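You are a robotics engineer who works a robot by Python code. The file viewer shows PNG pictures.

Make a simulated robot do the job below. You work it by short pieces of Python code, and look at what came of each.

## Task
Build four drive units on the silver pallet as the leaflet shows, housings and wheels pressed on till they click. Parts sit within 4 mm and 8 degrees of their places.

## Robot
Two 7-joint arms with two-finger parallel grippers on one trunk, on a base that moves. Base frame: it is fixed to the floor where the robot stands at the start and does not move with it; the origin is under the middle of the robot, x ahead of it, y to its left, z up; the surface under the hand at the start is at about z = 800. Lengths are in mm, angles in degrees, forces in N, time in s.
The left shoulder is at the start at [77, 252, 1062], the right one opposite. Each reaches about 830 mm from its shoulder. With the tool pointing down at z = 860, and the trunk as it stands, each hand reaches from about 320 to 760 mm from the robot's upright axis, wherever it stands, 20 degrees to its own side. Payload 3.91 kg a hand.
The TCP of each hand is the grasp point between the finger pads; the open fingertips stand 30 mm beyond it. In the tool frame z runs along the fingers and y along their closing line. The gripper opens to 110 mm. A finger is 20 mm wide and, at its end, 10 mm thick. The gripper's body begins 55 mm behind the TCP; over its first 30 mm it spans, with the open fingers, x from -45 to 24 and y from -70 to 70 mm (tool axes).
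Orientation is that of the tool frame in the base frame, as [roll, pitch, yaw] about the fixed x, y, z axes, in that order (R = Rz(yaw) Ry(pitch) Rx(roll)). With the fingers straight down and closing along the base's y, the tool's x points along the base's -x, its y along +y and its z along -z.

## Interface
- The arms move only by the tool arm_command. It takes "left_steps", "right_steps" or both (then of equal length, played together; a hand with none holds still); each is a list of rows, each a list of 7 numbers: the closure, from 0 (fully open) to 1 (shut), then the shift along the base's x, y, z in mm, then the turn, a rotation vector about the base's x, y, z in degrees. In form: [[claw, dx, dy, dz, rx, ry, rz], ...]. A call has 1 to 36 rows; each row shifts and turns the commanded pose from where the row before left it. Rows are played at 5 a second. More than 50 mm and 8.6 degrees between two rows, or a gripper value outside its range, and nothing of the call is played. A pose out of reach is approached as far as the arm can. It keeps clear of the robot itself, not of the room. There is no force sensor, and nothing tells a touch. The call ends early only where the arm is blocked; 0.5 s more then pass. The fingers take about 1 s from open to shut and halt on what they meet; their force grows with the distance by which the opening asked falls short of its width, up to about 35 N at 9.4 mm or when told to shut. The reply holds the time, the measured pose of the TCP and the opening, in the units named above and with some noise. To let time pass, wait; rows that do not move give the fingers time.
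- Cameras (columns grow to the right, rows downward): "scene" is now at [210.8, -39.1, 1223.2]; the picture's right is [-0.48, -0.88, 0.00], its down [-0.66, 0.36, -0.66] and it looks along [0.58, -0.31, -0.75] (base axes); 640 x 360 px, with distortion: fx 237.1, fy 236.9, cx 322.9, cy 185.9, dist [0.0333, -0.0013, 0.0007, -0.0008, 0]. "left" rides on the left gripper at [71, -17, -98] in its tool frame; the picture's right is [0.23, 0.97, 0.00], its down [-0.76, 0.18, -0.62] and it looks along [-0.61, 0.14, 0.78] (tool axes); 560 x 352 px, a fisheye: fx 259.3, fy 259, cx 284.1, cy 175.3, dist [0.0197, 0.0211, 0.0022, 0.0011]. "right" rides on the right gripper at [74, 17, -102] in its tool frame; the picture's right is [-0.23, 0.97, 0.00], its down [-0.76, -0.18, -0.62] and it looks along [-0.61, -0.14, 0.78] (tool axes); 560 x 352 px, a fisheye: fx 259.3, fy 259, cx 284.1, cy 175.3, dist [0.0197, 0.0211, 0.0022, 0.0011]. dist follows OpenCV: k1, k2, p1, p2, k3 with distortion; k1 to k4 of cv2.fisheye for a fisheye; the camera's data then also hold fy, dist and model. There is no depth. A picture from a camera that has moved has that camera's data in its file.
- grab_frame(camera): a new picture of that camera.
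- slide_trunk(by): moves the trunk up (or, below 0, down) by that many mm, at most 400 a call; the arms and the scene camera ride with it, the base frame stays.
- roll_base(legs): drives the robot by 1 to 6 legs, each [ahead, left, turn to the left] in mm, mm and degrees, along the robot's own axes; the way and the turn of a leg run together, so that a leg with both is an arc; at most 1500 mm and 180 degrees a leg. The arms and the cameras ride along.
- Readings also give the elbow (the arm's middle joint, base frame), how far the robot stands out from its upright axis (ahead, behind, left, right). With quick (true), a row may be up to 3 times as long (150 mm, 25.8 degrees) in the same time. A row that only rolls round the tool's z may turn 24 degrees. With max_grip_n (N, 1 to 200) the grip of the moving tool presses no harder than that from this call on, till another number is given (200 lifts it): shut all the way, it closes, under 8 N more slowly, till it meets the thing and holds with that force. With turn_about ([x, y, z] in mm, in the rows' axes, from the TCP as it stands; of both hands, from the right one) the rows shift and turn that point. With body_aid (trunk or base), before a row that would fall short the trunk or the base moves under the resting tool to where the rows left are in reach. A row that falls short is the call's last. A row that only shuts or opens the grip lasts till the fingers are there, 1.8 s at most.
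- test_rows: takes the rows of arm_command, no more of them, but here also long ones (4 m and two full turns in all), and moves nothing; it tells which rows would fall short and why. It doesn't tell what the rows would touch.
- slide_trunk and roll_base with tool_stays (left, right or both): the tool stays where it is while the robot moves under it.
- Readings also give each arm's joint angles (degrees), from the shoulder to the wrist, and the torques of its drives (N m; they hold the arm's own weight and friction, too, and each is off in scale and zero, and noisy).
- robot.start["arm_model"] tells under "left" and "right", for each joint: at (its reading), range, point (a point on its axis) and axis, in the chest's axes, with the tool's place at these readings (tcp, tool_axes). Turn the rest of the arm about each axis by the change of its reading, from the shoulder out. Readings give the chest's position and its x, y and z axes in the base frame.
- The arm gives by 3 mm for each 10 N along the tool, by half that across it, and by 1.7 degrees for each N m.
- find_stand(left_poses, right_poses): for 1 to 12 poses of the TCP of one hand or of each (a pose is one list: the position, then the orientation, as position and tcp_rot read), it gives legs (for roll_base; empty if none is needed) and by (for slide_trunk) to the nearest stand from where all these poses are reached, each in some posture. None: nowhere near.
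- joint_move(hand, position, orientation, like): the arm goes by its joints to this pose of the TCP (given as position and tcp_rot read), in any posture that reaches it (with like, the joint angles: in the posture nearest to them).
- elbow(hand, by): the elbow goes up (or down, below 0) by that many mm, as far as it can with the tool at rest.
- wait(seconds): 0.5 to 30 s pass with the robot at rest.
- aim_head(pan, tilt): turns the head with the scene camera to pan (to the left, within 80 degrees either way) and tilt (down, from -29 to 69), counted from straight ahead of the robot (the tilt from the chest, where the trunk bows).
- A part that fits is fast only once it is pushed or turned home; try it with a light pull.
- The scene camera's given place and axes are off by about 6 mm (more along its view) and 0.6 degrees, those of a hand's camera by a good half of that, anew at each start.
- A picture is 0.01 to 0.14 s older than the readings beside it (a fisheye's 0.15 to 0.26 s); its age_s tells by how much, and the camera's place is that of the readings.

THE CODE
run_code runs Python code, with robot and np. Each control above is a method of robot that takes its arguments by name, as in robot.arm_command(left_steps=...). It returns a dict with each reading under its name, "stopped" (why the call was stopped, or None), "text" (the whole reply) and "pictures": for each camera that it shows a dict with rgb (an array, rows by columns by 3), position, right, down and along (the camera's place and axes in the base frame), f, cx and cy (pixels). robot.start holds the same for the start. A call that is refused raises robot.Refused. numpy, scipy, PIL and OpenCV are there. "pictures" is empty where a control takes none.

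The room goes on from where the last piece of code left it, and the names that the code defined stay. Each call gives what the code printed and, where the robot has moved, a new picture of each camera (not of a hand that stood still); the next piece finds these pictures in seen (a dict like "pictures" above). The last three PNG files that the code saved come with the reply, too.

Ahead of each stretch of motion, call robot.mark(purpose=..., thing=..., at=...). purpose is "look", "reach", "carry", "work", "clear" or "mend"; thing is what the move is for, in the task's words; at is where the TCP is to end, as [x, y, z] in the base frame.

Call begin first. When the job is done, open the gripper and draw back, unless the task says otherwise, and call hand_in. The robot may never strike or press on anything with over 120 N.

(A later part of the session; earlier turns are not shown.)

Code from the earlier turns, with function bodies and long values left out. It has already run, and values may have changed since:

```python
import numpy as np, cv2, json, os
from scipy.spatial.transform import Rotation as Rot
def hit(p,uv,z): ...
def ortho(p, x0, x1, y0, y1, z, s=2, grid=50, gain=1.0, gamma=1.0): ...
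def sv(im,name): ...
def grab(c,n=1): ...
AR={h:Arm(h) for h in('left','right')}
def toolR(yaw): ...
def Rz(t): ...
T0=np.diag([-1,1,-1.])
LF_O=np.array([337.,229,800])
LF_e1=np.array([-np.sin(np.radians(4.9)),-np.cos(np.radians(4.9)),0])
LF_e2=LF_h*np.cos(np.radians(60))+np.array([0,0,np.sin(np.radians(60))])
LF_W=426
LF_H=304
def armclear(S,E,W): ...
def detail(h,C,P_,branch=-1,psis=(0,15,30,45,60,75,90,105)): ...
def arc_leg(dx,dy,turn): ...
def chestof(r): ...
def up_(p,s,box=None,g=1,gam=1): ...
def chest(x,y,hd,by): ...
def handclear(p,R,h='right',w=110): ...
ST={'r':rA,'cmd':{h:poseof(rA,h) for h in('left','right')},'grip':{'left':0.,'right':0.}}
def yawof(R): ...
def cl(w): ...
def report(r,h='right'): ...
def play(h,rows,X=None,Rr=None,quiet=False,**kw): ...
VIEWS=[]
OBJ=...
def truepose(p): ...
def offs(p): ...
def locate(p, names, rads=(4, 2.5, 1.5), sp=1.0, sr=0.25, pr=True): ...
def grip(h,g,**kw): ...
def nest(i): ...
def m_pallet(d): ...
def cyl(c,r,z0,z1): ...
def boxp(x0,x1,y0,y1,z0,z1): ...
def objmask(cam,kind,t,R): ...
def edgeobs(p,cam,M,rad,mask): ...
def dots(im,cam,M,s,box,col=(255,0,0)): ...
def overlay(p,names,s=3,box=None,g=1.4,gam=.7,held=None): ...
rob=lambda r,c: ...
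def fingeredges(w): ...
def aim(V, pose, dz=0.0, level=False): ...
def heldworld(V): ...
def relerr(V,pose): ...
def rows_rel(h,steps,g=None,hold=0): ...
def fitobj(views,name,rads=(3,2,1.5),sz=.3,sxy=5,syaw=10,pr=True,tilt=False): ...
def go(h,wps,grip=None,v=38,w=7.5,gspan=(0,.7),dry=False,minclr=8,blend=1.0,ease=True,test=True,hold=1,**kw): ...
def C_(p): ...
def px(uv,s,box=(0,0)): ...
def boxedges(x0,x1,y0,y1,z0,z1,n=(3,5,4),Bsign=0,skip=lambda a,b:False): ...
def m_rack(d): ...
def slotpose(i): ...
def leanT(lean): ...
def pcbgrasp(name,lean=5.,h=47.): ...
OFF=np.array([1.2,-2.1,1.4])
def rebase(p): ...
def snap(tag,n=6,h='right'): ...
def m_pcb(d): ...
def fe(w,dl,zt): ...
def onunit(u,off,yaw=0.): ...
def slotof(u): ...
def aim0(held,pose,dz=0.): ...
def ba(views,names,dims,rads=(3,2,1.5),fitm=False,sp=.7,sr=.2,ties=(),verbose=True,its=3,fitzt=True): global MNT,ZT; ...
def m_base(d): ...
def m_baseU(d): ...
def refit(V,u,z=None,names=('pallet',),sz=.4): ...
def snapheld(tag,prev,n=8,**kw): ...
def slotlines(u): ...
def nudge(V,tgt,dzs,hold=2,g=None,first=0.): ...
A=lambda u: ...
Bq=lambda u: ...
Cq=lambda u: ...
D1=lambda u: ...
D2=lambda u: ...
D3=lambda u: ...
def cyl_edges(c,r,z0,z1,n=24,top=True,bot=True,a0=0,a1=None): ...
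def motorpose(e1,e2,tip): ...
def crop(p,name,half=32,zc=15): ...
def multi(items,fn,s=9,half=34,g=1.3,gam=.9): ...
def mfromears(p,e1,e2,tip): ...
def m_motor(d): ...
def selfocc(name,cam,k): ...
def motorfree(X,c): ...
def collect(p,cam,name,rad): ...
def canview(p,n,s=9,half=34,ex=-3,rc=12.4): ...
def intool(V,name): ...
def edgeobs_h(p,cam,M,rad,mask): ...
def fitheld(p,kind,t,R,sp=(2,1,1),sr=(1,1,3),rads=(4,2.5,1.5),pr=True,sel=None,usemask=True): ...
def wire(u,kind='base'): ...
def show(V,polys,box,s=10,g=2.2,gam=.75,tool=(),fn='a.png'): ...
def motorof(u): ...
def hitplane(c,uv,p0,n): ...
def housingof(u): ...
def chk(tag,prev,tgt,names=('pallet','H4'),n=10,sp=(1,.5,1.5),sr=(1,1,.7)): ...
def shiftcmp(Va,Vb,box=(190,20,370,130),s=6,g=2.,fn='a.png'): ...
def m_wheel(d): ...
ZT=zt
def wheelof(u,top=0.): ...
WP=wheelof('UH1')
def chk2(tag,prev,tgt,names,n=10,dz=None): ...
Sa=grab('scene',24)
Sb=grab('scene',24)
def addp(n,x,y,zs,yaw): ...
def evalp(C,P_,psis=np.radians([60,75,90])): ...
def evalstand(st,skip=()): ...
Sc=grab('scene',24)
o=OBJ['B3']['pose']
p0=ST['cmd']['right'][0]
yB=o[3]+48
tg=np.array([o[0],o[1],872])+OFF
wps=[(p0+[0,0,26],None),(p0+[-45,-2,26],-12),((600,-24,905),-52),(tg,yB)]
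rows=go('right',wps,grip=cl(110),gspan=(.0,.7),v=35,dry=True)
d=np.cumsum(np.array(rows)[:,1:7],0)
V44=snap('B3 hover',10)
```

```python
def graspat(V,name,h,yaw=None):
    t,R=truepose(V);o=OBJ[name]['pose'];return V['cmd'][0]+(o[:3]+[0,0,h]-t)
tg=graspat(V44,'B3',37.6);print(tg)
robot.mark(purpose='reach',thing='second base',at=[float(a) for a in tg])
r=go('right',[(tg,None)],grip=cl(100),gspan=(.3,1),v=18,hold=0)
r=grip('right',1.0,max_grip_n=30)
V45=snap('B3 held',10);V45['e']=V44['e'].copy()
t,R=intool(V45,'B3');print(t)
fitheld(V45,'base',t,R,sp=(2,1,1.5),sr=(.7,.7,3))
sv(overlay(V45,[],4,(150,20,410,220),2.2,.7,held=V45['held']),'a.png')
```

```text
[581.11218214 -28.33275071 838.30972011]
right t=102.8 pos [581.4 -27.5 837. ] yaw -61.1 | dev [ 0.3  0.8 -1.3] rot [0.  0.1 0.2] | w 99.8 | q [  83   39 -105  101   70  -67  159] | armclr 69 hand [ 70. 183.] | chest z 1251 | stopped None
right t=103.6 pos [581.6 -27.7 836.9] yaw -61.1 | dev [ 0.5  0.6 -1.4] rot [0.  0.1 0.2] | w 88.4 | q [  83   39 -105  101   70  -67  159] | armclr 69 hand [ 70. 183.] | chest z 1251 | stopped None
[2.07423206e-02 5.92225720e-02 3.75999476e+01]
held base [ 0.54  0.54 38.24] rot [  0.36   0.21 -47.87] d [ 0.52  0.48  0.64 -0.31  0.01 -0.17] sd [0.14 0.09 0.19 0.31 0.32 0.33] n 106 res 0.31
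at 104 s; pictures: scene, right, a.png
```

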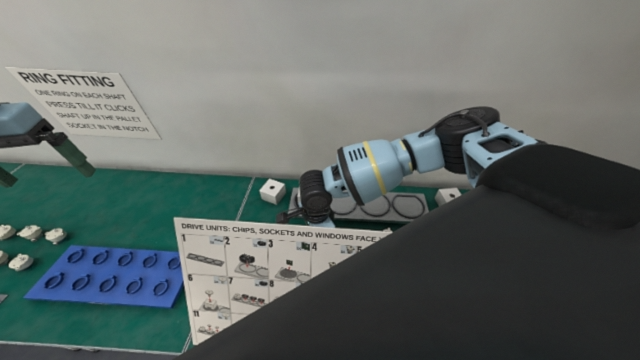

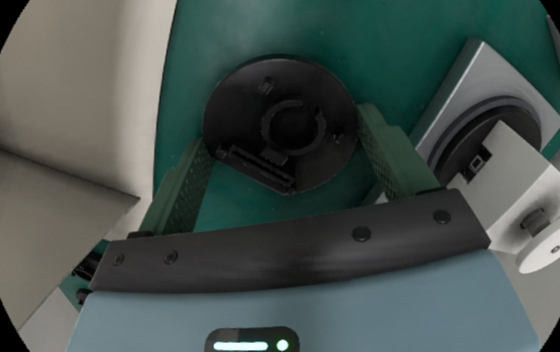

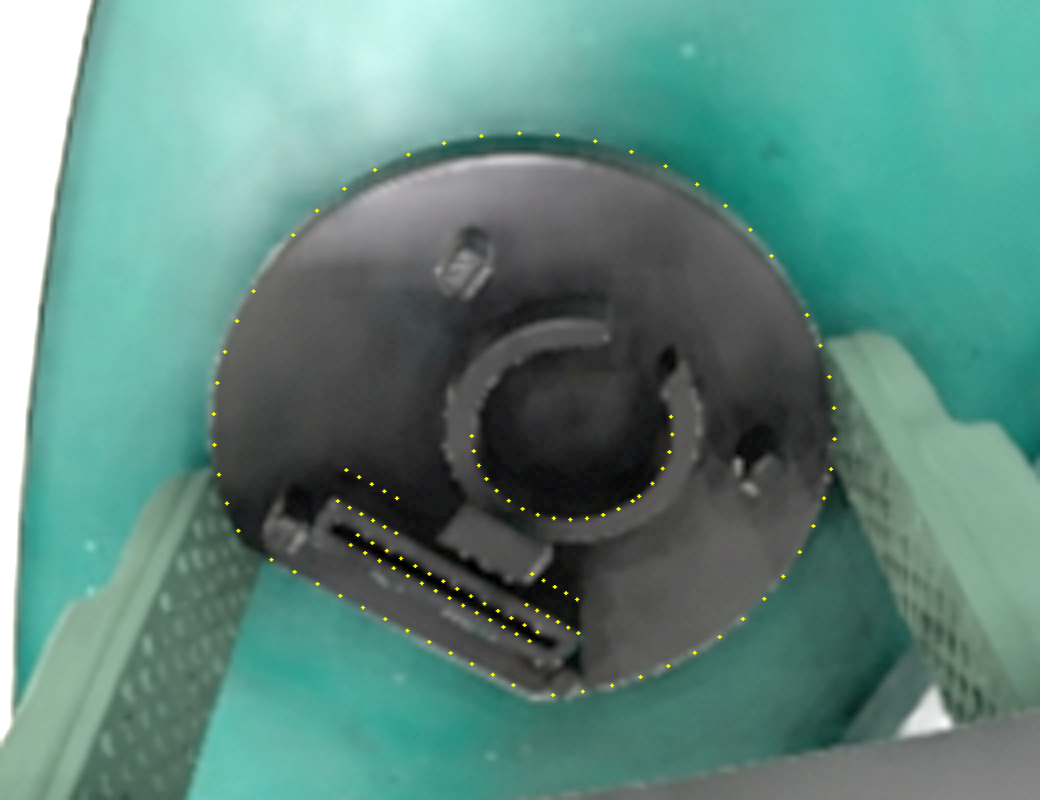

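```python
NP=[np.r_[nest(i)[:2],811.7,nest(i)[3]] for i in range(4)]
p,R=aim0(V45['held'],NP[1],16.);p=p+[0.5,-1.2,1.5];print(p,yawof(R))
p0=ST['cmd']['right'][0]
wps=[(p0+[0,0,30],-57),(p0+[55,-62,42],-8),(p+[-12,0,9],R),(p,R)]
wps=[(p0+[0,0,30],-57),(p0+[55,-62,42],-8),(p+[-6,0,9],yawof(R)-3),(p,R)]
rows=go('right',wps,v=30,w=8.2,dry=True);d=np.cumsum(np.array(rows)[:,1:7],0);print((p0+d[:,:3]).round()[::2],d[::2,5].round())
robot.mark(purpose='carry',thing='second base',at=[float(a) for a in p-[0,0,16]])
r=go('right',wps,v=30,w=8.2,hold=2)
V46=snap('B3 over N2',10);V46['e']=np.array([-.5,1.2,-1.5,0,0,0]);V46['occ']={'pallet':['U1','UH1','UW1']};V46['full']=[0]
fitheld(V46,*V45['held'],sp=(1,.5,.5),sr=(.7,1.5,1))
locate(V46,['pallet'],sp=1.5,sr=.2)
relerr(V46,NP[1])
sv(overlay(V46,['pallet','UH1','UW1'],2,None,1.3,.7,held=V46['held']),'a.png')
```

```text
[ 717.7878963  -105.17716323  868.84384889] 44.19552857730729
rows 16 clear leaflet/wall [66. 44.] every row is in reach
[[ 581.  -28.  845.]
 [ 590.  -38.  870.]
 [ 607.  -58.  874.]
 [ 625.  -77.  878.]
 [ 644.  -92.  880.]
 [ 668.  -97.  879.]
 [ 692. -101.  878.]
 [ 714. -105.  872.]] [  1.  12.  27.  43.  59.  74.  90. 104.]
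right t=107.3 pos [ 716.9 -104.2  868.5] yaw 44.0 | dev [-0.9  1.  -0.3] rot [-0.  -0.1 -0.2] | w 88.4 | q [  91   48 -108   85   85  -64   26] | armclr 130 hand [178.  45.] | chest z 1251 | stopped None
held base [ 0.37  0.43 38.67] rot [ -0.14   0.34 -48.11] d [-0.17 -0.11  0.43  0.39  0.31  0.23] sd [0.14 0.09 0.19 0.3  0.28 0.3 ] n 109 res 0.30
B3 over N2 e [ 0.3  -0.47 -1.13  0.11 -0.06 -0.08] n 143 res 0.14 true [ 716.9 -103.5  866.3] cmd-true [ 0.9 -1.6  2.5] [-0.11  0.11  0.13]
part - place: d [ 1.16 -1.48 15.94] rot [-0.13  0.15 -0.37]
at 107 s; pictures: scene, right, a.png
```

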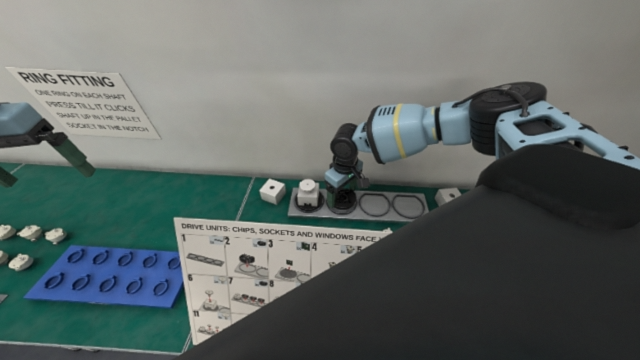

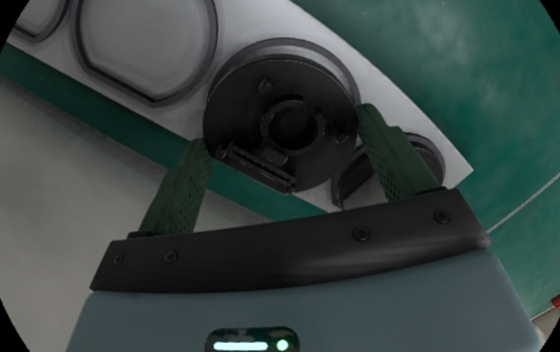

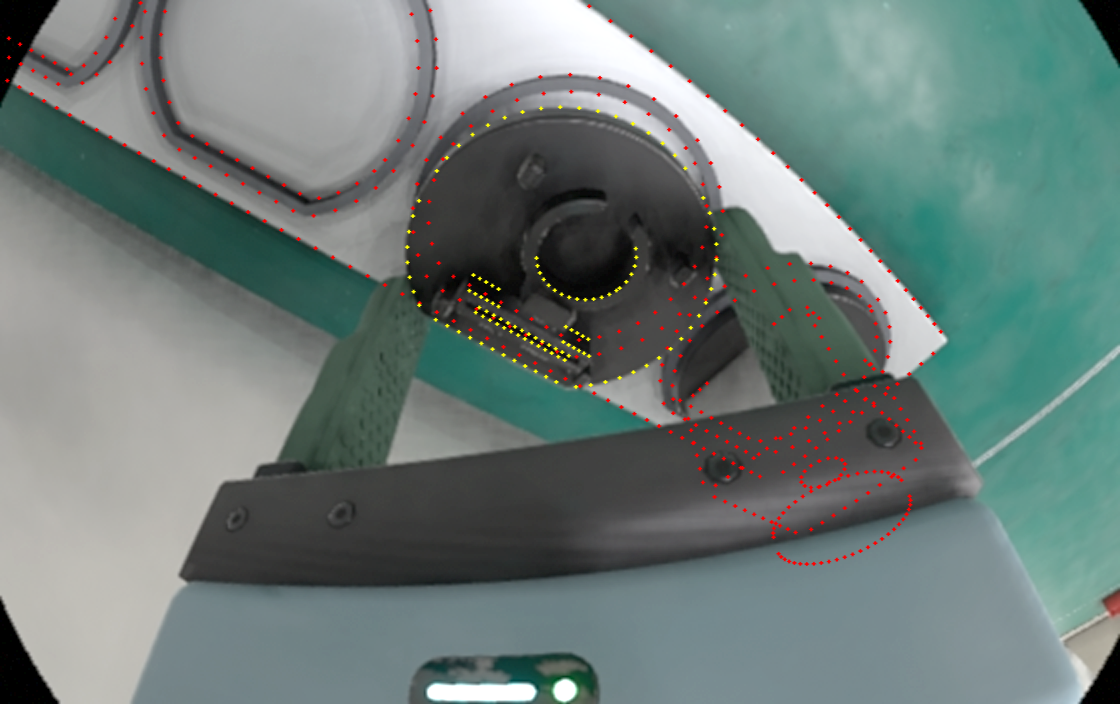

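```python
r=play('right',rows_rel('right',[(-1.0,1.2,-4,0,0,.35),(0,0,-6),(0,0,-4),(0,0,-2.3)],hold=2))
V47=snapheld('B3 in N2',V46,10);fitheld(V47,*V46['held'],sp=(1,.5,.7),sr=(.7,1.5,1));locate(V47,['pallet'],sp=2,sr=.3);relerr(V47,NP[1])
sv(overlay(V47,['pallet'],4,(150,20,410,220),2.2,.7,held=V47['held']),'a.png')
```

```text
right t=108.6 pos [ 716.1 -103.6  853.4] yaw 44.4 | dev [-0.7  0.4  0.9] rot [ 0.1 -0.2 -0.1] | w 88.4 | q [  89   47 -108   83   84  -62   25] | armclr 125 hand [184.  46.] | chest z 1251 | stopped None
held base [ 0.31  0.38 38.7 ] rot [ -0.73   0.26 -48.31] d [-0.06 -0.05  0.03  0.56  0.16  0.2 ] sd [0.14 0.09 0.19 0.32 0.28 0.3 ] n 107 res 0.31
B3 in N2 e [-0.16 -0.29 -0.03  0.09 -0.27 -0.02] n 138 res 0.14 true [ 715.4 -102.2  851.1] cmd-true [ 1.4 -1.8  1.4] [-0.09  0.32  0.07]
part - place: d [-0.16 -0.2   0.71] rot [-0.64 -0.38 -0.16]
at 109 s; pictures: scene, right, a.png
```

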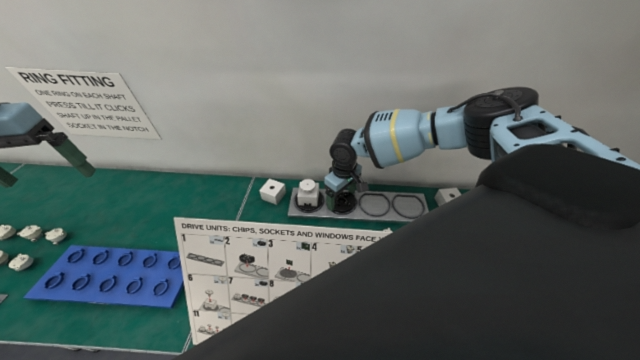

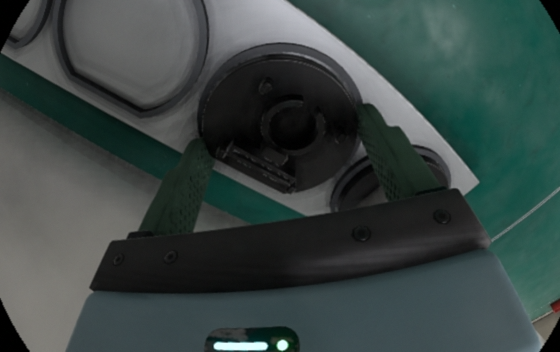

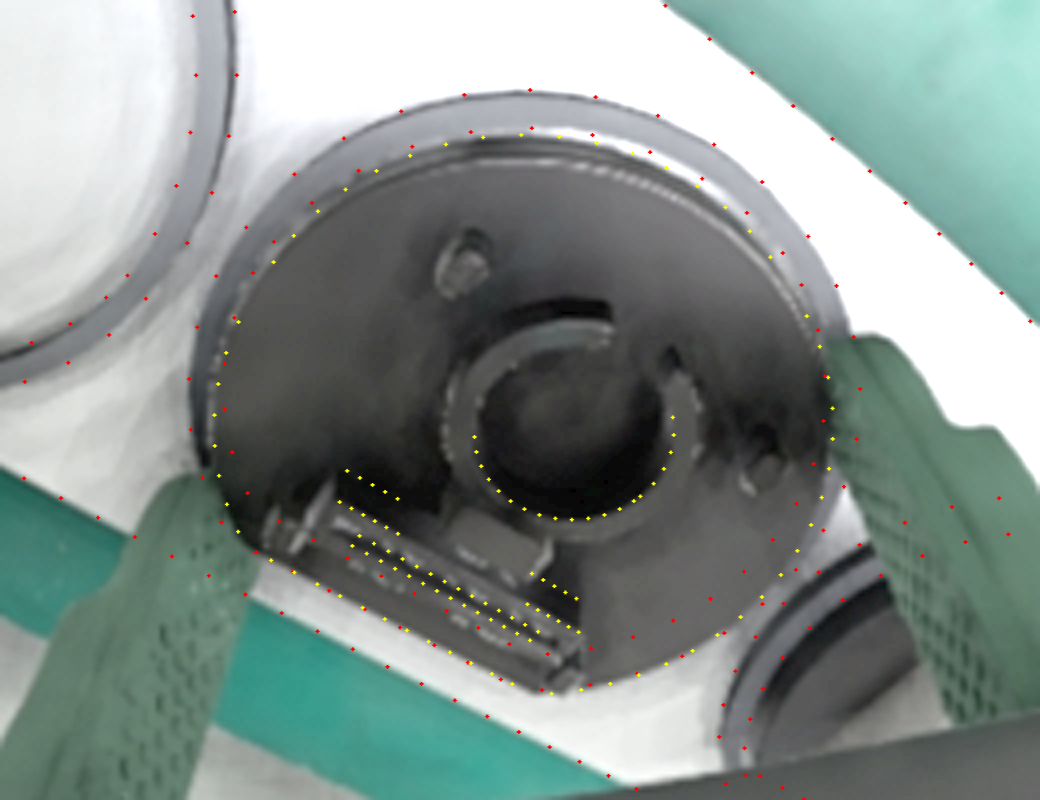

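```python
robot.mark(purpose='clear',thing='second base',at=[float(a) for a in ST['cmd']['right'][0]+[0,0,50]])
r=grip('right',cl(99))
V48=snap('B3 set',10);V48['e']=V47['e'].copy();V48['occ']={'pallet':['U1','UH1','UW1','U2']};V48['full']=[0,1]
OBJ['U2']={'kind':'base','pose':NP[1].copy(),'table':False};OBJ['B3old']=OBJ.pop('B3')
locate(V48,['pallet'],sp=2,sr=.3);fitobj([V48],'U2',sz=.4,rads=(2.5,1.5,1.2))
r=go('right',[(ST['cmd']['right'][0]+[-8,-8,52],None)],v=28,hold=0)
sv(overlay(V48,['U2'],4,(150,20,410,220),2.2,.7),'a.png')
SB=(58,-19,20,175);CB=chest(*SB);q=np.radians(r['right_joint angles']);_,_,pts,_=AR['right'].fk(q)
for f in (0,.5,1):
    C=chest(*(np.array((133.3,-66.5,30,175))*(1-f)+f*np.array(SB)));P_=C[0]+pts@C[1].T;print(f,P_[[1,3,5]].round(),armclear(P_[1],P_[3],P_[5]))
dxy=Rz(np.radians(-30))[:2,:2]@np.array([SB[0]-133.3,SB[1]+66.5]);leg=arc_leg(dxy[0],dxy[1],-10.);print(leg)
```

```text
right t=109.5 pos [ 716.8 -102.5  850.9] yaw 44.4 | dev [ 0.   1.5 -1.6] rot [ 0.   0.1 -0.1] | w 98.6 | q [  90   46 -110   83   86  -62   25] | armclr 125 hand [184.  45.] | chest z 1251 | stopped None
B3 set e [-0.14 -0.06 -0.89  0.1  -0.05  0.  ] n 134 res 0.16 true [ 715.5 -101.9  850.3] cmd-true [ 1.3 -2.   2.3] [-0.1   0.1   0.05]
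U2 [ 715.54 -101.56  811.71   -3.33] moved [0.21 0.31 0.01 0.35] tilt [0. 0.] n 91 res 0.30
right t=110.7 pos [ 708.4 -110.2  903. ] yaw 44.5 | dev [-0.4  1.8 -1.5] rot [ 0.1  0.1 -0. ] | w 98.6 | q [  95   51 -108   91   86  -67   27] | armclr 144 hand [160.  52.] | chest z 1251 | stopped None
0 [[ 274. -276. 1248.]
 [ 593. -371. 1214.]
 [ 711. -112. 1093.]] 144.4970944921173
0.5 [[ 218. -264. 1248.]
 [ 527. -386. 1214.]
 [ 667. -139. 1093.]] 128.53961040535034
1 [[ 160. -250. 1248.]
 [ 458. -398. 1214.]
 [ 619. -165. 1093.]] 87.16481913756905
[-48.2318033232645, 74.96789095824347, -10.0]
at 111 s; pictures: scene, right, a.png
```

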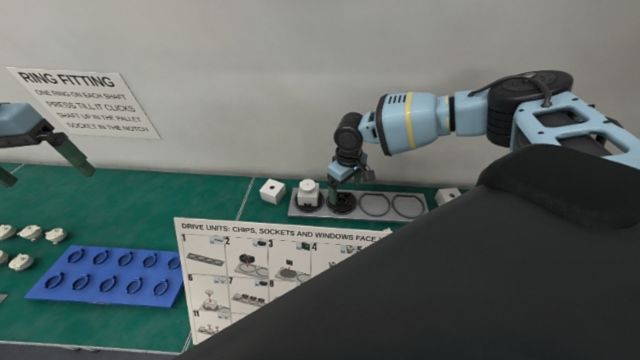

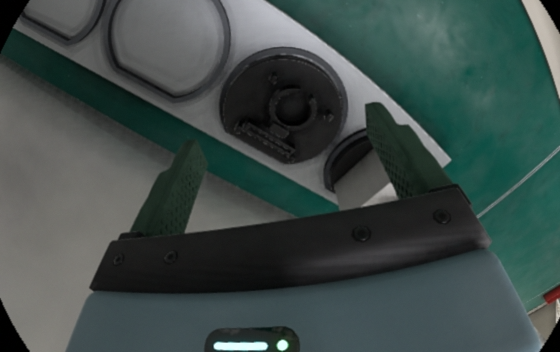

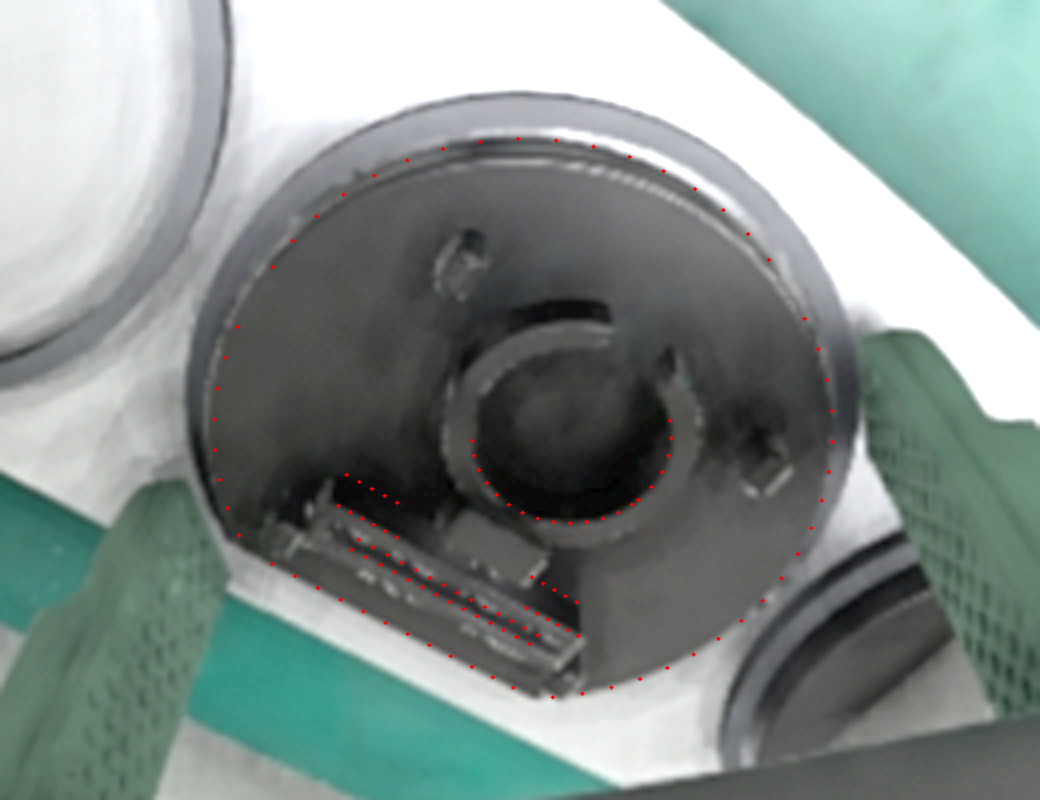

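```python
V49=snap('above U2',10);V49['e']=V48['e'].copy();V49['occ']=V48['occ'];V49['full']=[0,1]
locate(V49,['pallet'],sp=2,sr=.3);fitobj([V48,V49],'U2',sz=.4,rads=(2,1.5,1.2))
def roll(legs):
    b0=np.array(ST['r']['robot x, y, heading']);r=robot.roll_base(legs=legs);b1=np.array(r['robot x, y, heading']);Rr=Rz(np.radians(b1[2]-b0[2]))
    for h in ST['cmd']:
        p,R=ST['cmd'][h];ST['cmd'][h]=(np.r_[b1[:2],0]+Rr@(p-np.r_[b0[:2],0]),Rr@R)
    ST['r']=r;print(b0,'->',b1,r['stopped']);report(r);return r
robot.mark(purpose='reach',thing='third base (stand back to reach it)',at=[618.,-163.,904.])
r=roll([leg])
V50=snap('after roll',10);V50['e']=np.zeros(6);V50['occ']=V48['occ'];V50['full']=[0,1]
sv(overlay(V50,['pallet','M4','U2','UH1'],2,None,1.3,.7),'a.png')
```

```text
above U2 e [-0.66  0.04 -3.47  0.13  0.02  0.  ] n 177 res 0.13 true [ 706.9 -109.8  899.7] cmd-true [ 1.9 -2.1  4.9] [-0.13  0.03  0.05]
U2 [ 715.27 -101.9   812.12   -3.66] moved [-0.27 -0.34  0.42 -0.33] tilt [0. 0.] n 184 res 0.36
[133.3 -66.5  30. ] -> [ 56.6 -20.3  20.4] None
right t=112.4 pos [ 615.1 -161.1  903.5] yaw 34.6 | dev [-1.3  0.  -1. ] rot [ 0.1  0.1 -0.3] | w 98.6 | q [  95   51 -108   91   86  -67   27] | armclr 84 hand [ 70. 146.] | chest z 1251 | stopped None
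at 112 s; pictures: scene, right, left, a.png
```

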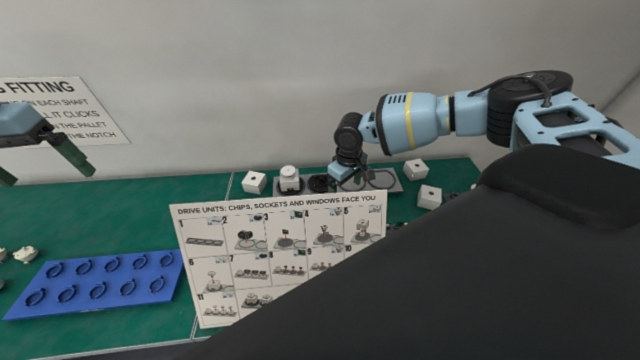

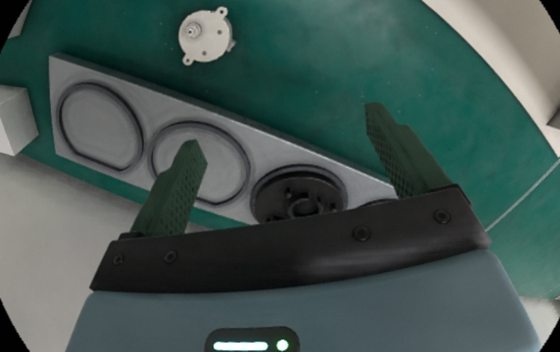

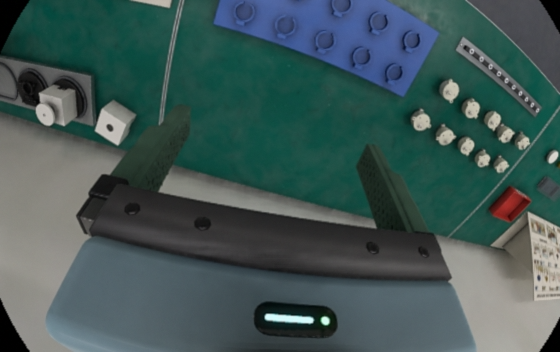

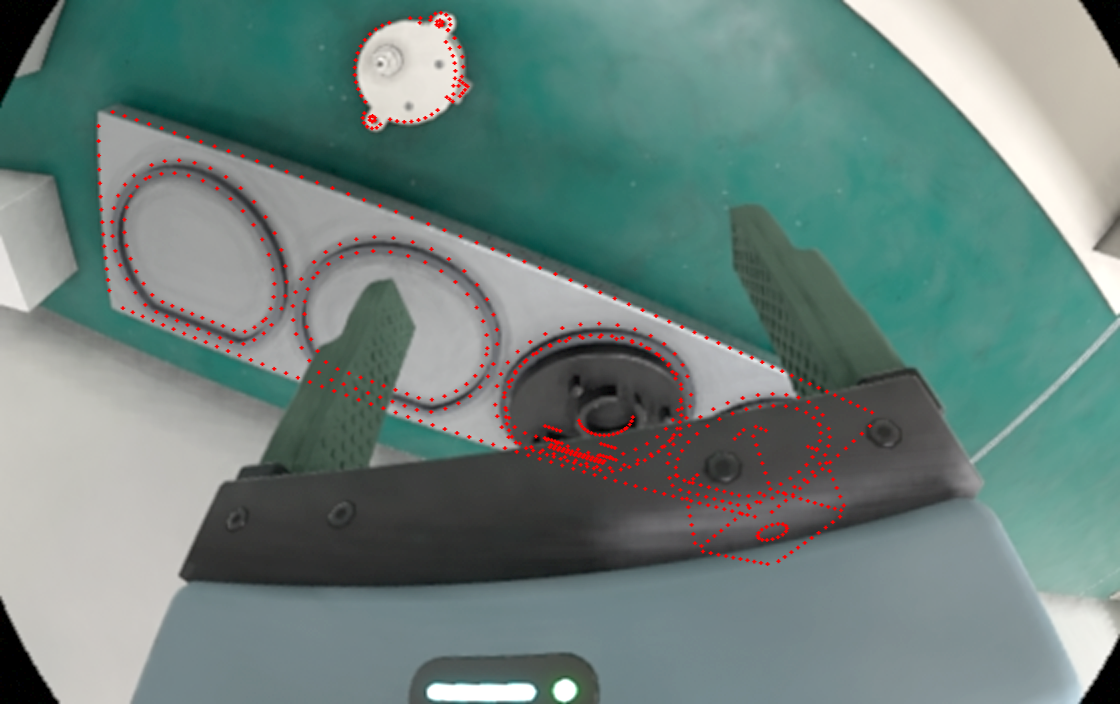

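```python
locate(V50,['pallet','M4'],sp=2,sr=.3)
CB=chestof(ST['r']);o=OBJ['B1']['pose']
for y in (0,6,12,14,53.8):
    print(y,[np.round(handclear(np.array([o[0],o[1],z]),toolR(y),w=w_)[0]) for z,w_ in ((836,100),(870,106),(890,88))],detail('right',CB,(o[0],o[1],870,y),psis=(60,75,90)))
print(LF_O,LF_e1,LF_e2,LF_W,LF_H)
sv(ortho(C_(VIEWS[0]),280,620,-480,-120,ZT+8,s=2.5,gain=1.6,gamma=.7),'a.png')
```

```text
after roll e [ 0.98 -2.01 -2.    0.15  0.32 -0.27] n 313 res 0.26 true [ 616.2 -161.   901.1] cmd-true [ 0.2 -0.1  3.4] [-0.15 -0.27  0.32]
0 [np.float64(8.0), np.float64(4.0), np.float64(5.0)] 60:c29,m3(j1)q7=85 75:c29,m10(j4)q7=76 90:c29,m10(j4)q7=68
6 [np.float64(11.0), np.float64(9.0), np.float64(4.0)] 60:c29,m3(j1)q7=79 75:c29,m10(j4)q7=70 90:c29,m10(j4)q7=62
12 [np.float64(8.0), np.float64(7.0), np.float64(3.0)] 60:c29,m3(j1)q7=73 75:c29,m10(j4)q7=64 90:c29,m10(j4)q7=56
14 [np.float64(8.0), np.float64(5.0), np.float64(5.0)] 60:c29,m3(j1)q7=71 75:c29,m10(j4)q7=62 90:c29,m10(j4)q7=54
53.8 [np.float64(16.0), np.float64(16.0), np.float64(17.0)] 60:c29,m3(j1)q7=31 75:c29,m10(j4)q7=23 90:c29,m10(j4)q7=14
[337. 229. 800.] [-0.08541692 -0.9963453   0.        ] [ 0.49817265 -0.04270846  0.8660254 ] 426 304
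at 112 s; pictures: a.png
```

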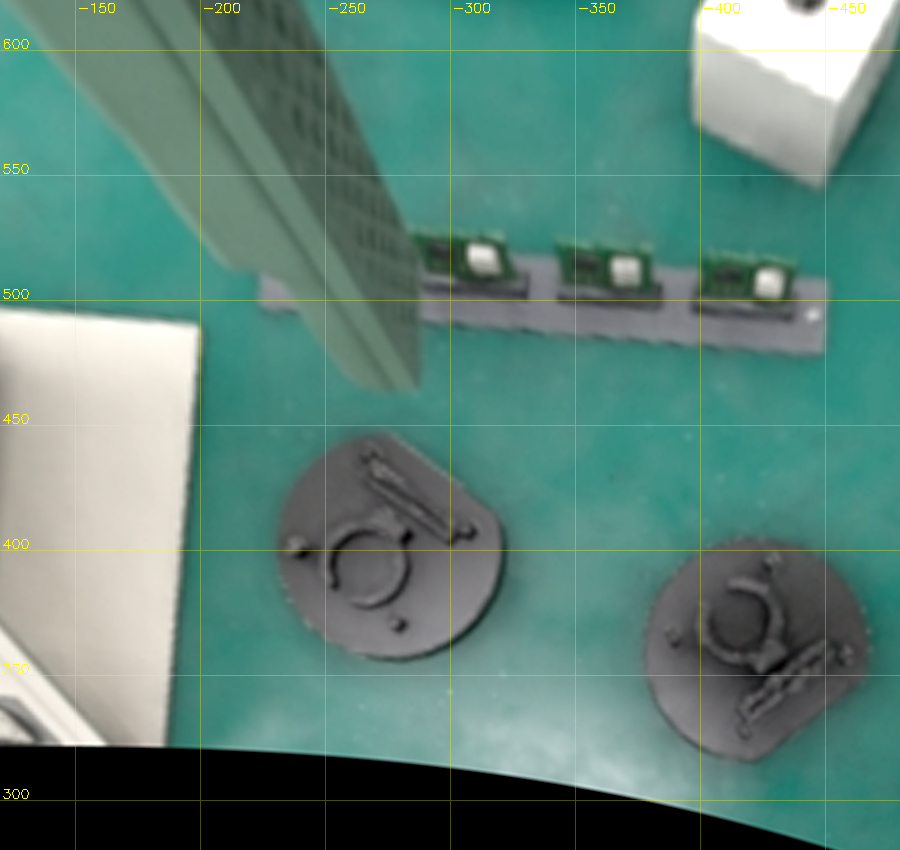

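```python
OFF_A=OFF.copy();OFFB=np.array([0.,0.,2.5])
def basegrasp(name,z):
    o=OBJ[name]['pose'];return np.r_[o[:2]-4.42*Rz(np.radians(o[3]))[:2,0],z],o[3]+90
g,yB=basegrasp('B2',869);tg=g+OFFB
wps=[((535,-320,906),-3),((410,-405,890),-42),(tg,yB)]
rows=go('right',wps,grip=cl(97),v=36,w=8,dry=True)
robot.mark(purpose='reach',thing='third base',at=[float(a) for a in tg])
r=go('right',wps,grip=cl(97),v=36,w=8,hold=2)
V51=snap('B2 hover',10);V51['e']=np.r_[OFF-OFFB,0,0,0]
sv(overlay(V51,['B2','B1','rack','M2','M3','W1','W3','H1'],2,None,1.3,.7),'a.png')
```

```text
rows 14 clear leaflet/wall [ 43. 149.] every row is in reach
right t=115.7 pos [ 363.2 -421.1  870.7] yaw -52.8 | dev [-0.4 -0.9 -0.8] rot [-0.  -0.1 -0.3] | w 97.6 | q [  86  110 -121  130   62  -54  101] | armclr 176 hand [131. 371.] | chest z 1249 | stopped None
at 116 s; pictures: scene, right, a.png
```

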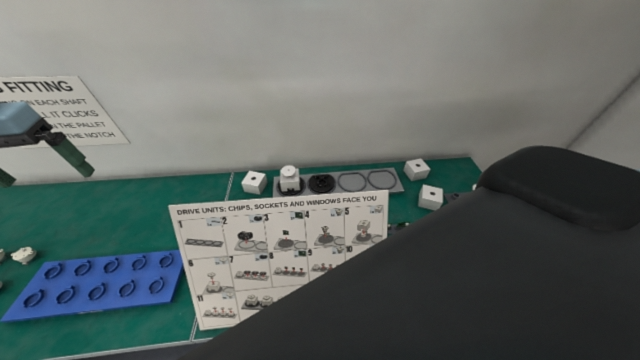

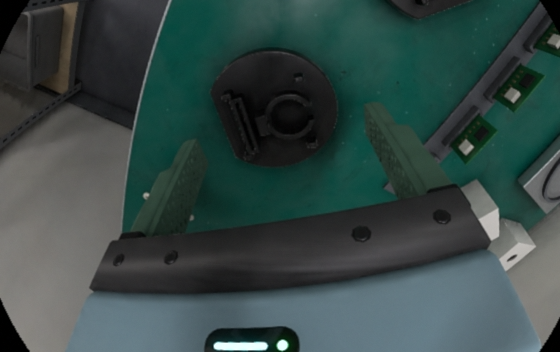

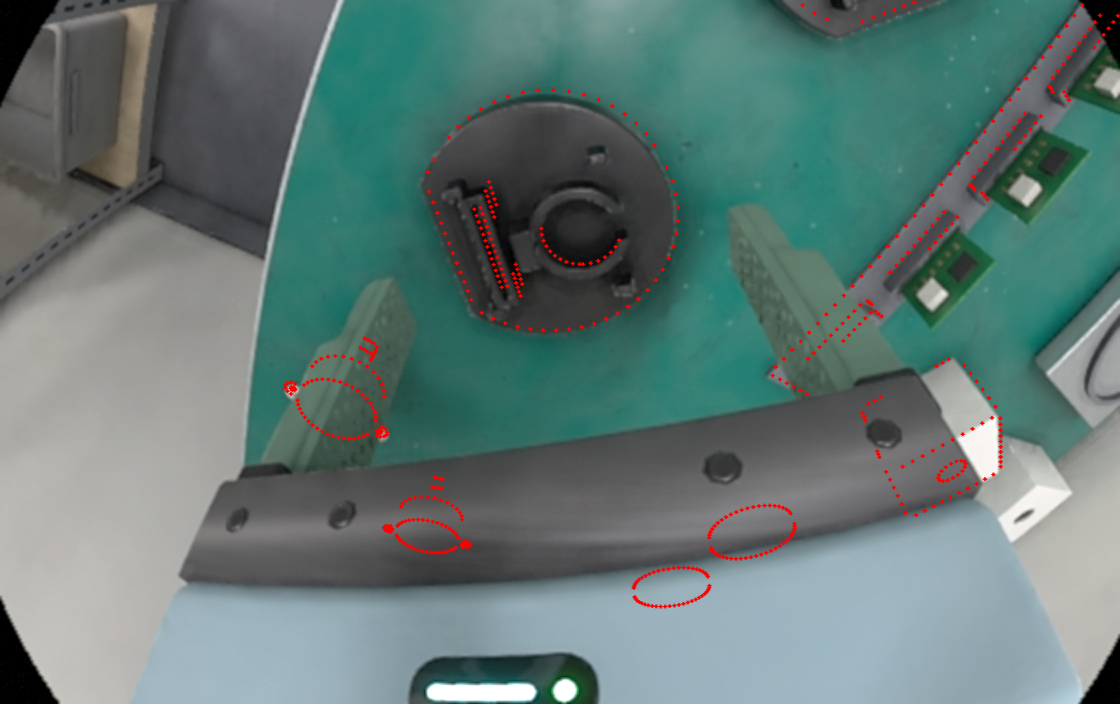

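```python
locate(V51,['B2','rack','H1'],sp=2,sr=.3,rads=(5,3,2,1.5));fitobj([V51],'B2',rads=(3,2,1.5),sz=.6)
g,yB=basegrasp('B2',OBJ['B2']['pose'][2]+37.6);op,oR=offs(V51);tg=g+op;Rg=toolR(yawof(oR@toolR(yB)));print(tg,yawof(Rg))
sv(overlay(V51,['B2'],5,(190,30,370,180),2.2,.7),'b.png')
assert np.linalg.norm(tg-ST['cmd']['right'][0]-[0,0,-35])<6
robot.mark(purpose='reach',thing='third base',at=[float(a) for a in tg])
r=go('right',[(tg,Rg)],grip=cl(91),gspan=(.3,1),v=18,hold=0)
r=grip('right',1.0,max_grip_n=30)
V52=snap('B2 held',10);V52['e']=V51['e'].copy()
t,R=intool(V52,'B2');print(t)
fitheld(V52,'base',t,R,sp=(2,1,1.5),sr=(.7,.7,3))
sv(overlay(V52,[],4,(150,20,410,220),2.2,.7,held=V52['held']),'a.png')
```

```text
B2 hover e [ 1.55 -0.28 -1.04  0.17  0.12  0.05] n 201 res 0.55 true [ 363.9 -418.4  869.1] cmd-true [-0.3 -1.8  2.4] [-0.17 -0.07  0.  ]
B2 [ 359.94 -422.85  796.46 -142.31] moved [-0.11  0.06 -0.03  0.14] tilt [0. 0.] n 111 res 0.48
[ 363.08953465 -421.95981758  836.50164134] -52.30489532055487
right t=117.0 pos [ 362.3 -420.3  835. ] yaw -52.8 | dev [-0.8  1.7 -1.5] rot [ 0.   0.1 -0.5] | w 90.9 | q [  84  104 -126  125   57  -47  106] | armclr 175 hand [125. 372.] | chest z 1252 | stopped None
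right t=117.8 pos [ 362.2 -420.3  835.2] yaw -52.8 | dev [-0.9  1.7 -1.3] rot [ 0.   0.1 -0.5] | w 79.9 | q [  84  104 -126  125   57  -47  106] | armclr 175 hand [125. 372.] | chest z 1252 | stopped None
[-0.11313789 -4.45166082 37.59609442]
held base [ 0.27 -3.78 36.67] rot [ -1.41   0.61 -90.21] d [ 0.38  0.68 -0.93  0.47  1.46  0.21] sd [0.15 0.1  0.25 0.35 0.33 0.3 ] n 98 res 0.41
at 118 s; pictures: scene, right, b.png, a.png
```

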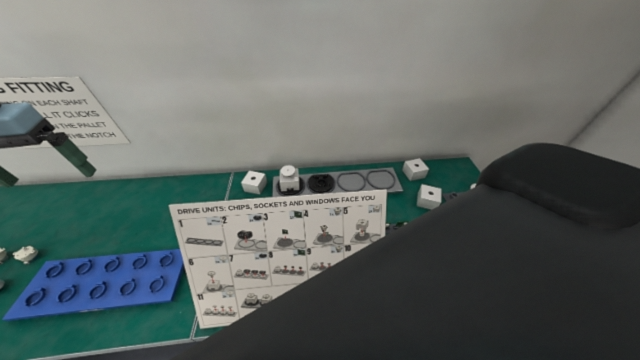

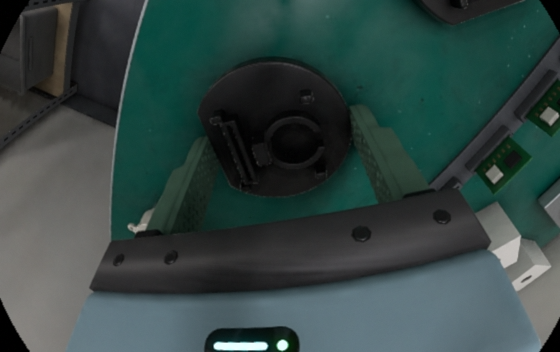

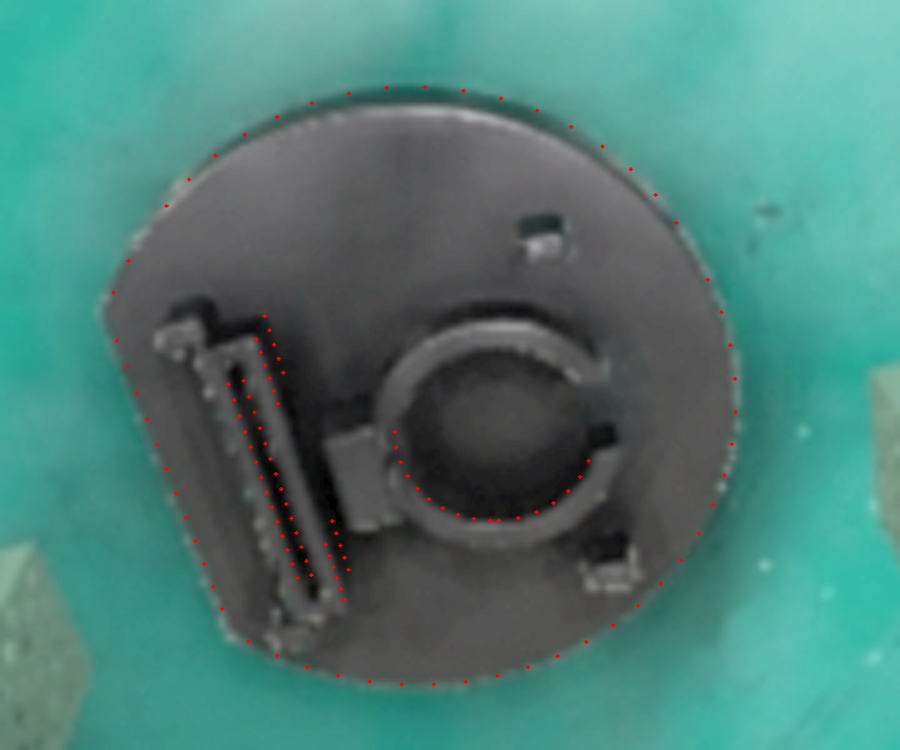

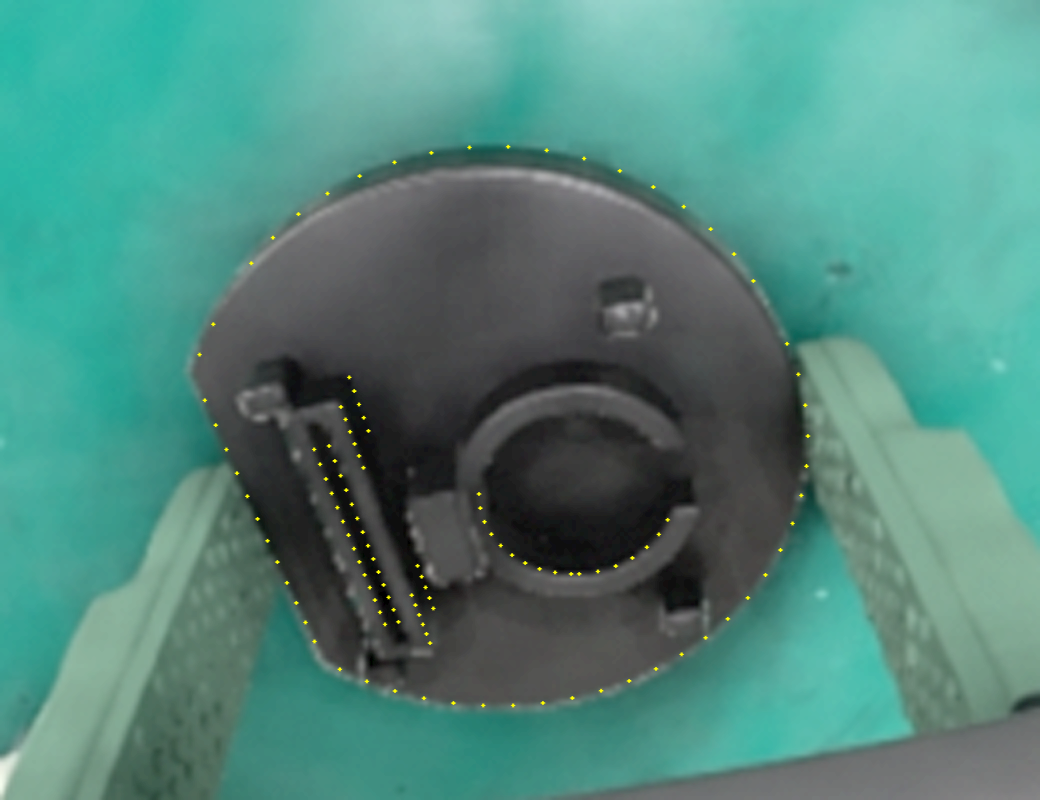

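```python
HB=('base',np.array([.27,-3.9,37.]),V52['held'][2])
p,R=aim0(HB,NP[3],16.);p=p-OFF+[0,-.5,2.5];print(p,yawof(R))
p0=ST['cmd']['right'][0]
wps=[(p0+[3,0,28],-50),(p0+[55,22,56],-18),((600,-335,893),52),(p+[-8,0,10],yawof(R)-3),(p,R)]
rows=go('right',wps,v=30,w=8.2,dry=True);d=np.cumsum(np.array(rows)[:,1:7],0);print((p0+d[:,:3]).round()[::2],d[::2,5].round())
robot.mark(purpose='carry',thing='third base',at=[float(a) for a in p-[0,0,16]])
r=go('right',wps,v=30,w=8.2,hold=2)
V53=snap('B2 over N4',10);V53['e']=np.r_[OFF-[0,-.5,2.5],0,0,0];V53['occ']={'pallet':['U1','UH1','UW1','U2']};V53['full']=[0,1]
fitheld(V53,*V52['held'],sp=(1,.5,.5),sr=(.7,1.5,1))
locate(V53,['pallet','H1','H2'],sp=2.5,sr=.3,rads=(5,3,2,1.5))
relerr(V53,NP[3])
sv(overlay(V53,['pallet','H1','H2','M4'],2,None,1.3,.7,held=V53['held']),'a.png')
```

```text
[ 697.80699607 -314.0360621   867.2       ] 86.52642430070888
rows 20 clear leaflet/wall [112.  45.] every row is in reach
[[ 364. -422.  843.]
 [ 380. -416.  872.]
 [ 406. -405.  886.]
 [ 440. -392.  892.]
 [ 482. -377.  893.]
 [ 524. -362.  893.]
 [ 566. -347.  893.]
 [ 608. -333.  891.]
 [ 654. -322.  883.]
 [ 693. -314.  871.]] [  1.  11.  27.  43.  59.  75.  91. 107. 123. 137.]
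right t=122.3 pos [ 697.2 -313.7  866.5] yaw 86.3 | dev [-0.6  0.3 -0.7] rot [ 0.1 -0.2 -0.2] | w 79.8 | q [  85   55 -102   63   93  -64  -58] | armclr 154 hand [215.  46.] | chest z 1252 | stopped None
held base [-0.08 -3.66 36.43] rot [ -2.02   0.14 -90.17] d [-0.35  0.12 -0.24  0.68  0.09 -0.04] sd [0.18 0.1  0.24 0.32 0.33 0.25] n 97 res 0.32
B2 over N4 e [ 0.63 -0.97 -1.06 -0.21  0.12 -0.27] n 81 res 0.41 true [ 697.2 -312.9  864.7] cmd-true [ 0.6 -1.1  2.5] [ 0.21 -0.07  0.32]
part - place: d [-0.89  0.78 16.6 ] rot [-1.59 -1.14 -0.29]
at 122 s; pictures: scene, right, a.png
```

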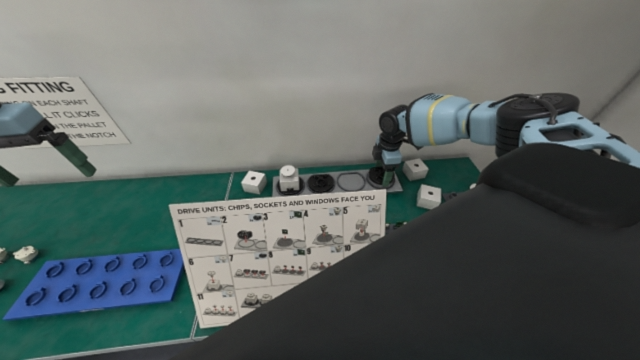

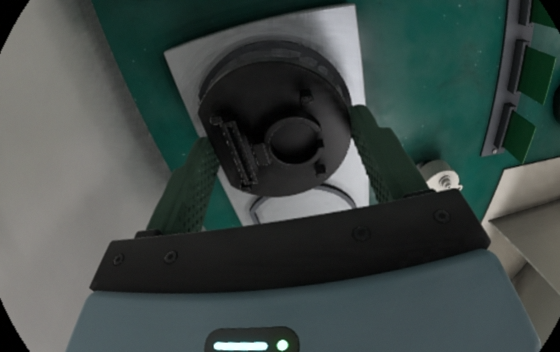

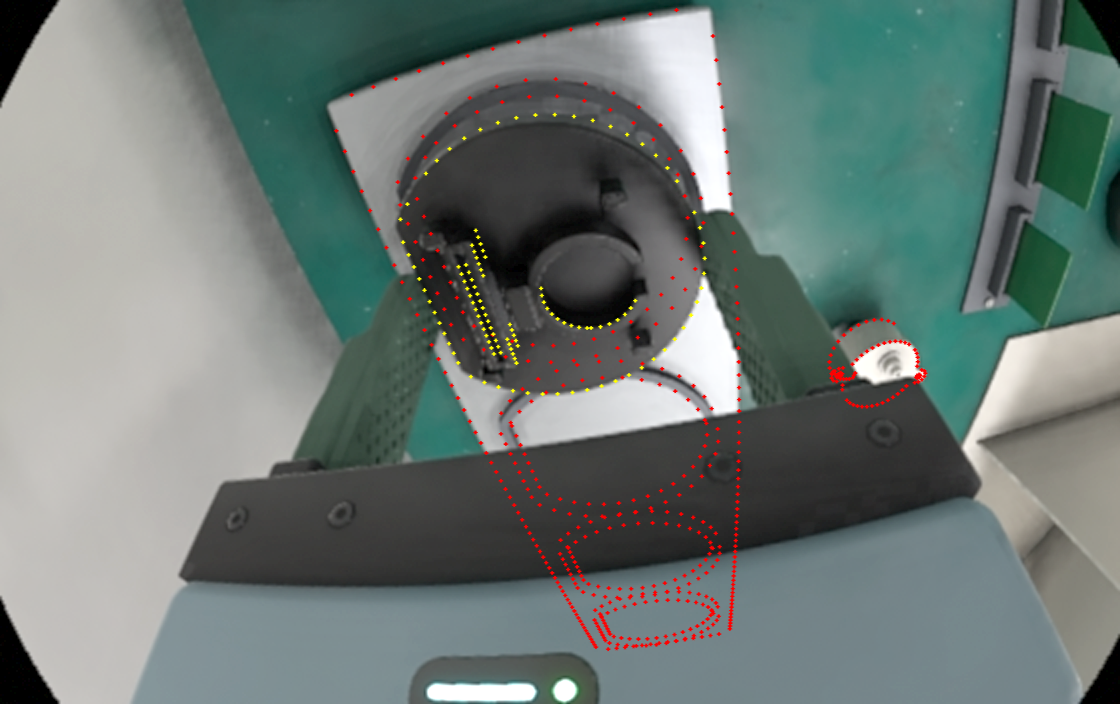

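```python
r=play('right',rows_rel('right',[(.8,-.9,-4,0,0,.2),(0,0,-6),(0,0,-4),(0,0,-2.5)],hold=2))
V54=snapheld('B2 in N4',V53,10);fitheld(V54,*V53['held'],sp=(1,.5,.7),sr=(.7,1.5,1));locate(V54,['pallet','rack','M4'],sp=2,sr=.3);relerr(V54,NP[3])
sv(overlay(V54,['pallet'],4,(150,20,410,220),2.2,.7,held=V54['held']),'a.png')
```

```text
right t=123.6 pos [ 698.6 -314.1  853.8] yaw 86.1 | dev [-0.   0.8  3.1] rot [-0.  -0.6 -0.6] | w 79.8 | q [  84   54 -102   61   94  -63  -59] | armclr 147 hand [217.  45.] | chest z 1252 | stopped None
held base [-0.17 -3.72 36.4 ] rot [ -2.11   0.18 -90.12] d [-0.1  -0.07 -0.03  0.03  0.08 -0.05] sd [0.19 0.11 0.26 0.32 0.35 0.25] n 93 res 0.29
B2 in N4 e [ 0.83 -1.59  3.39 -0.32  0.45 -0.26] n 111 res 0.36 true [ 698.2 -314.4  852.7] cmd-true [ 0.4 -0.5 -2. ] [ 0.32 -0.4   0.31]
part - place: d [ 0.06 -0.65  4.57] rot [-1.8  -0.84 -0.02]
at 124 s; pictures: scene, right, a.png
```

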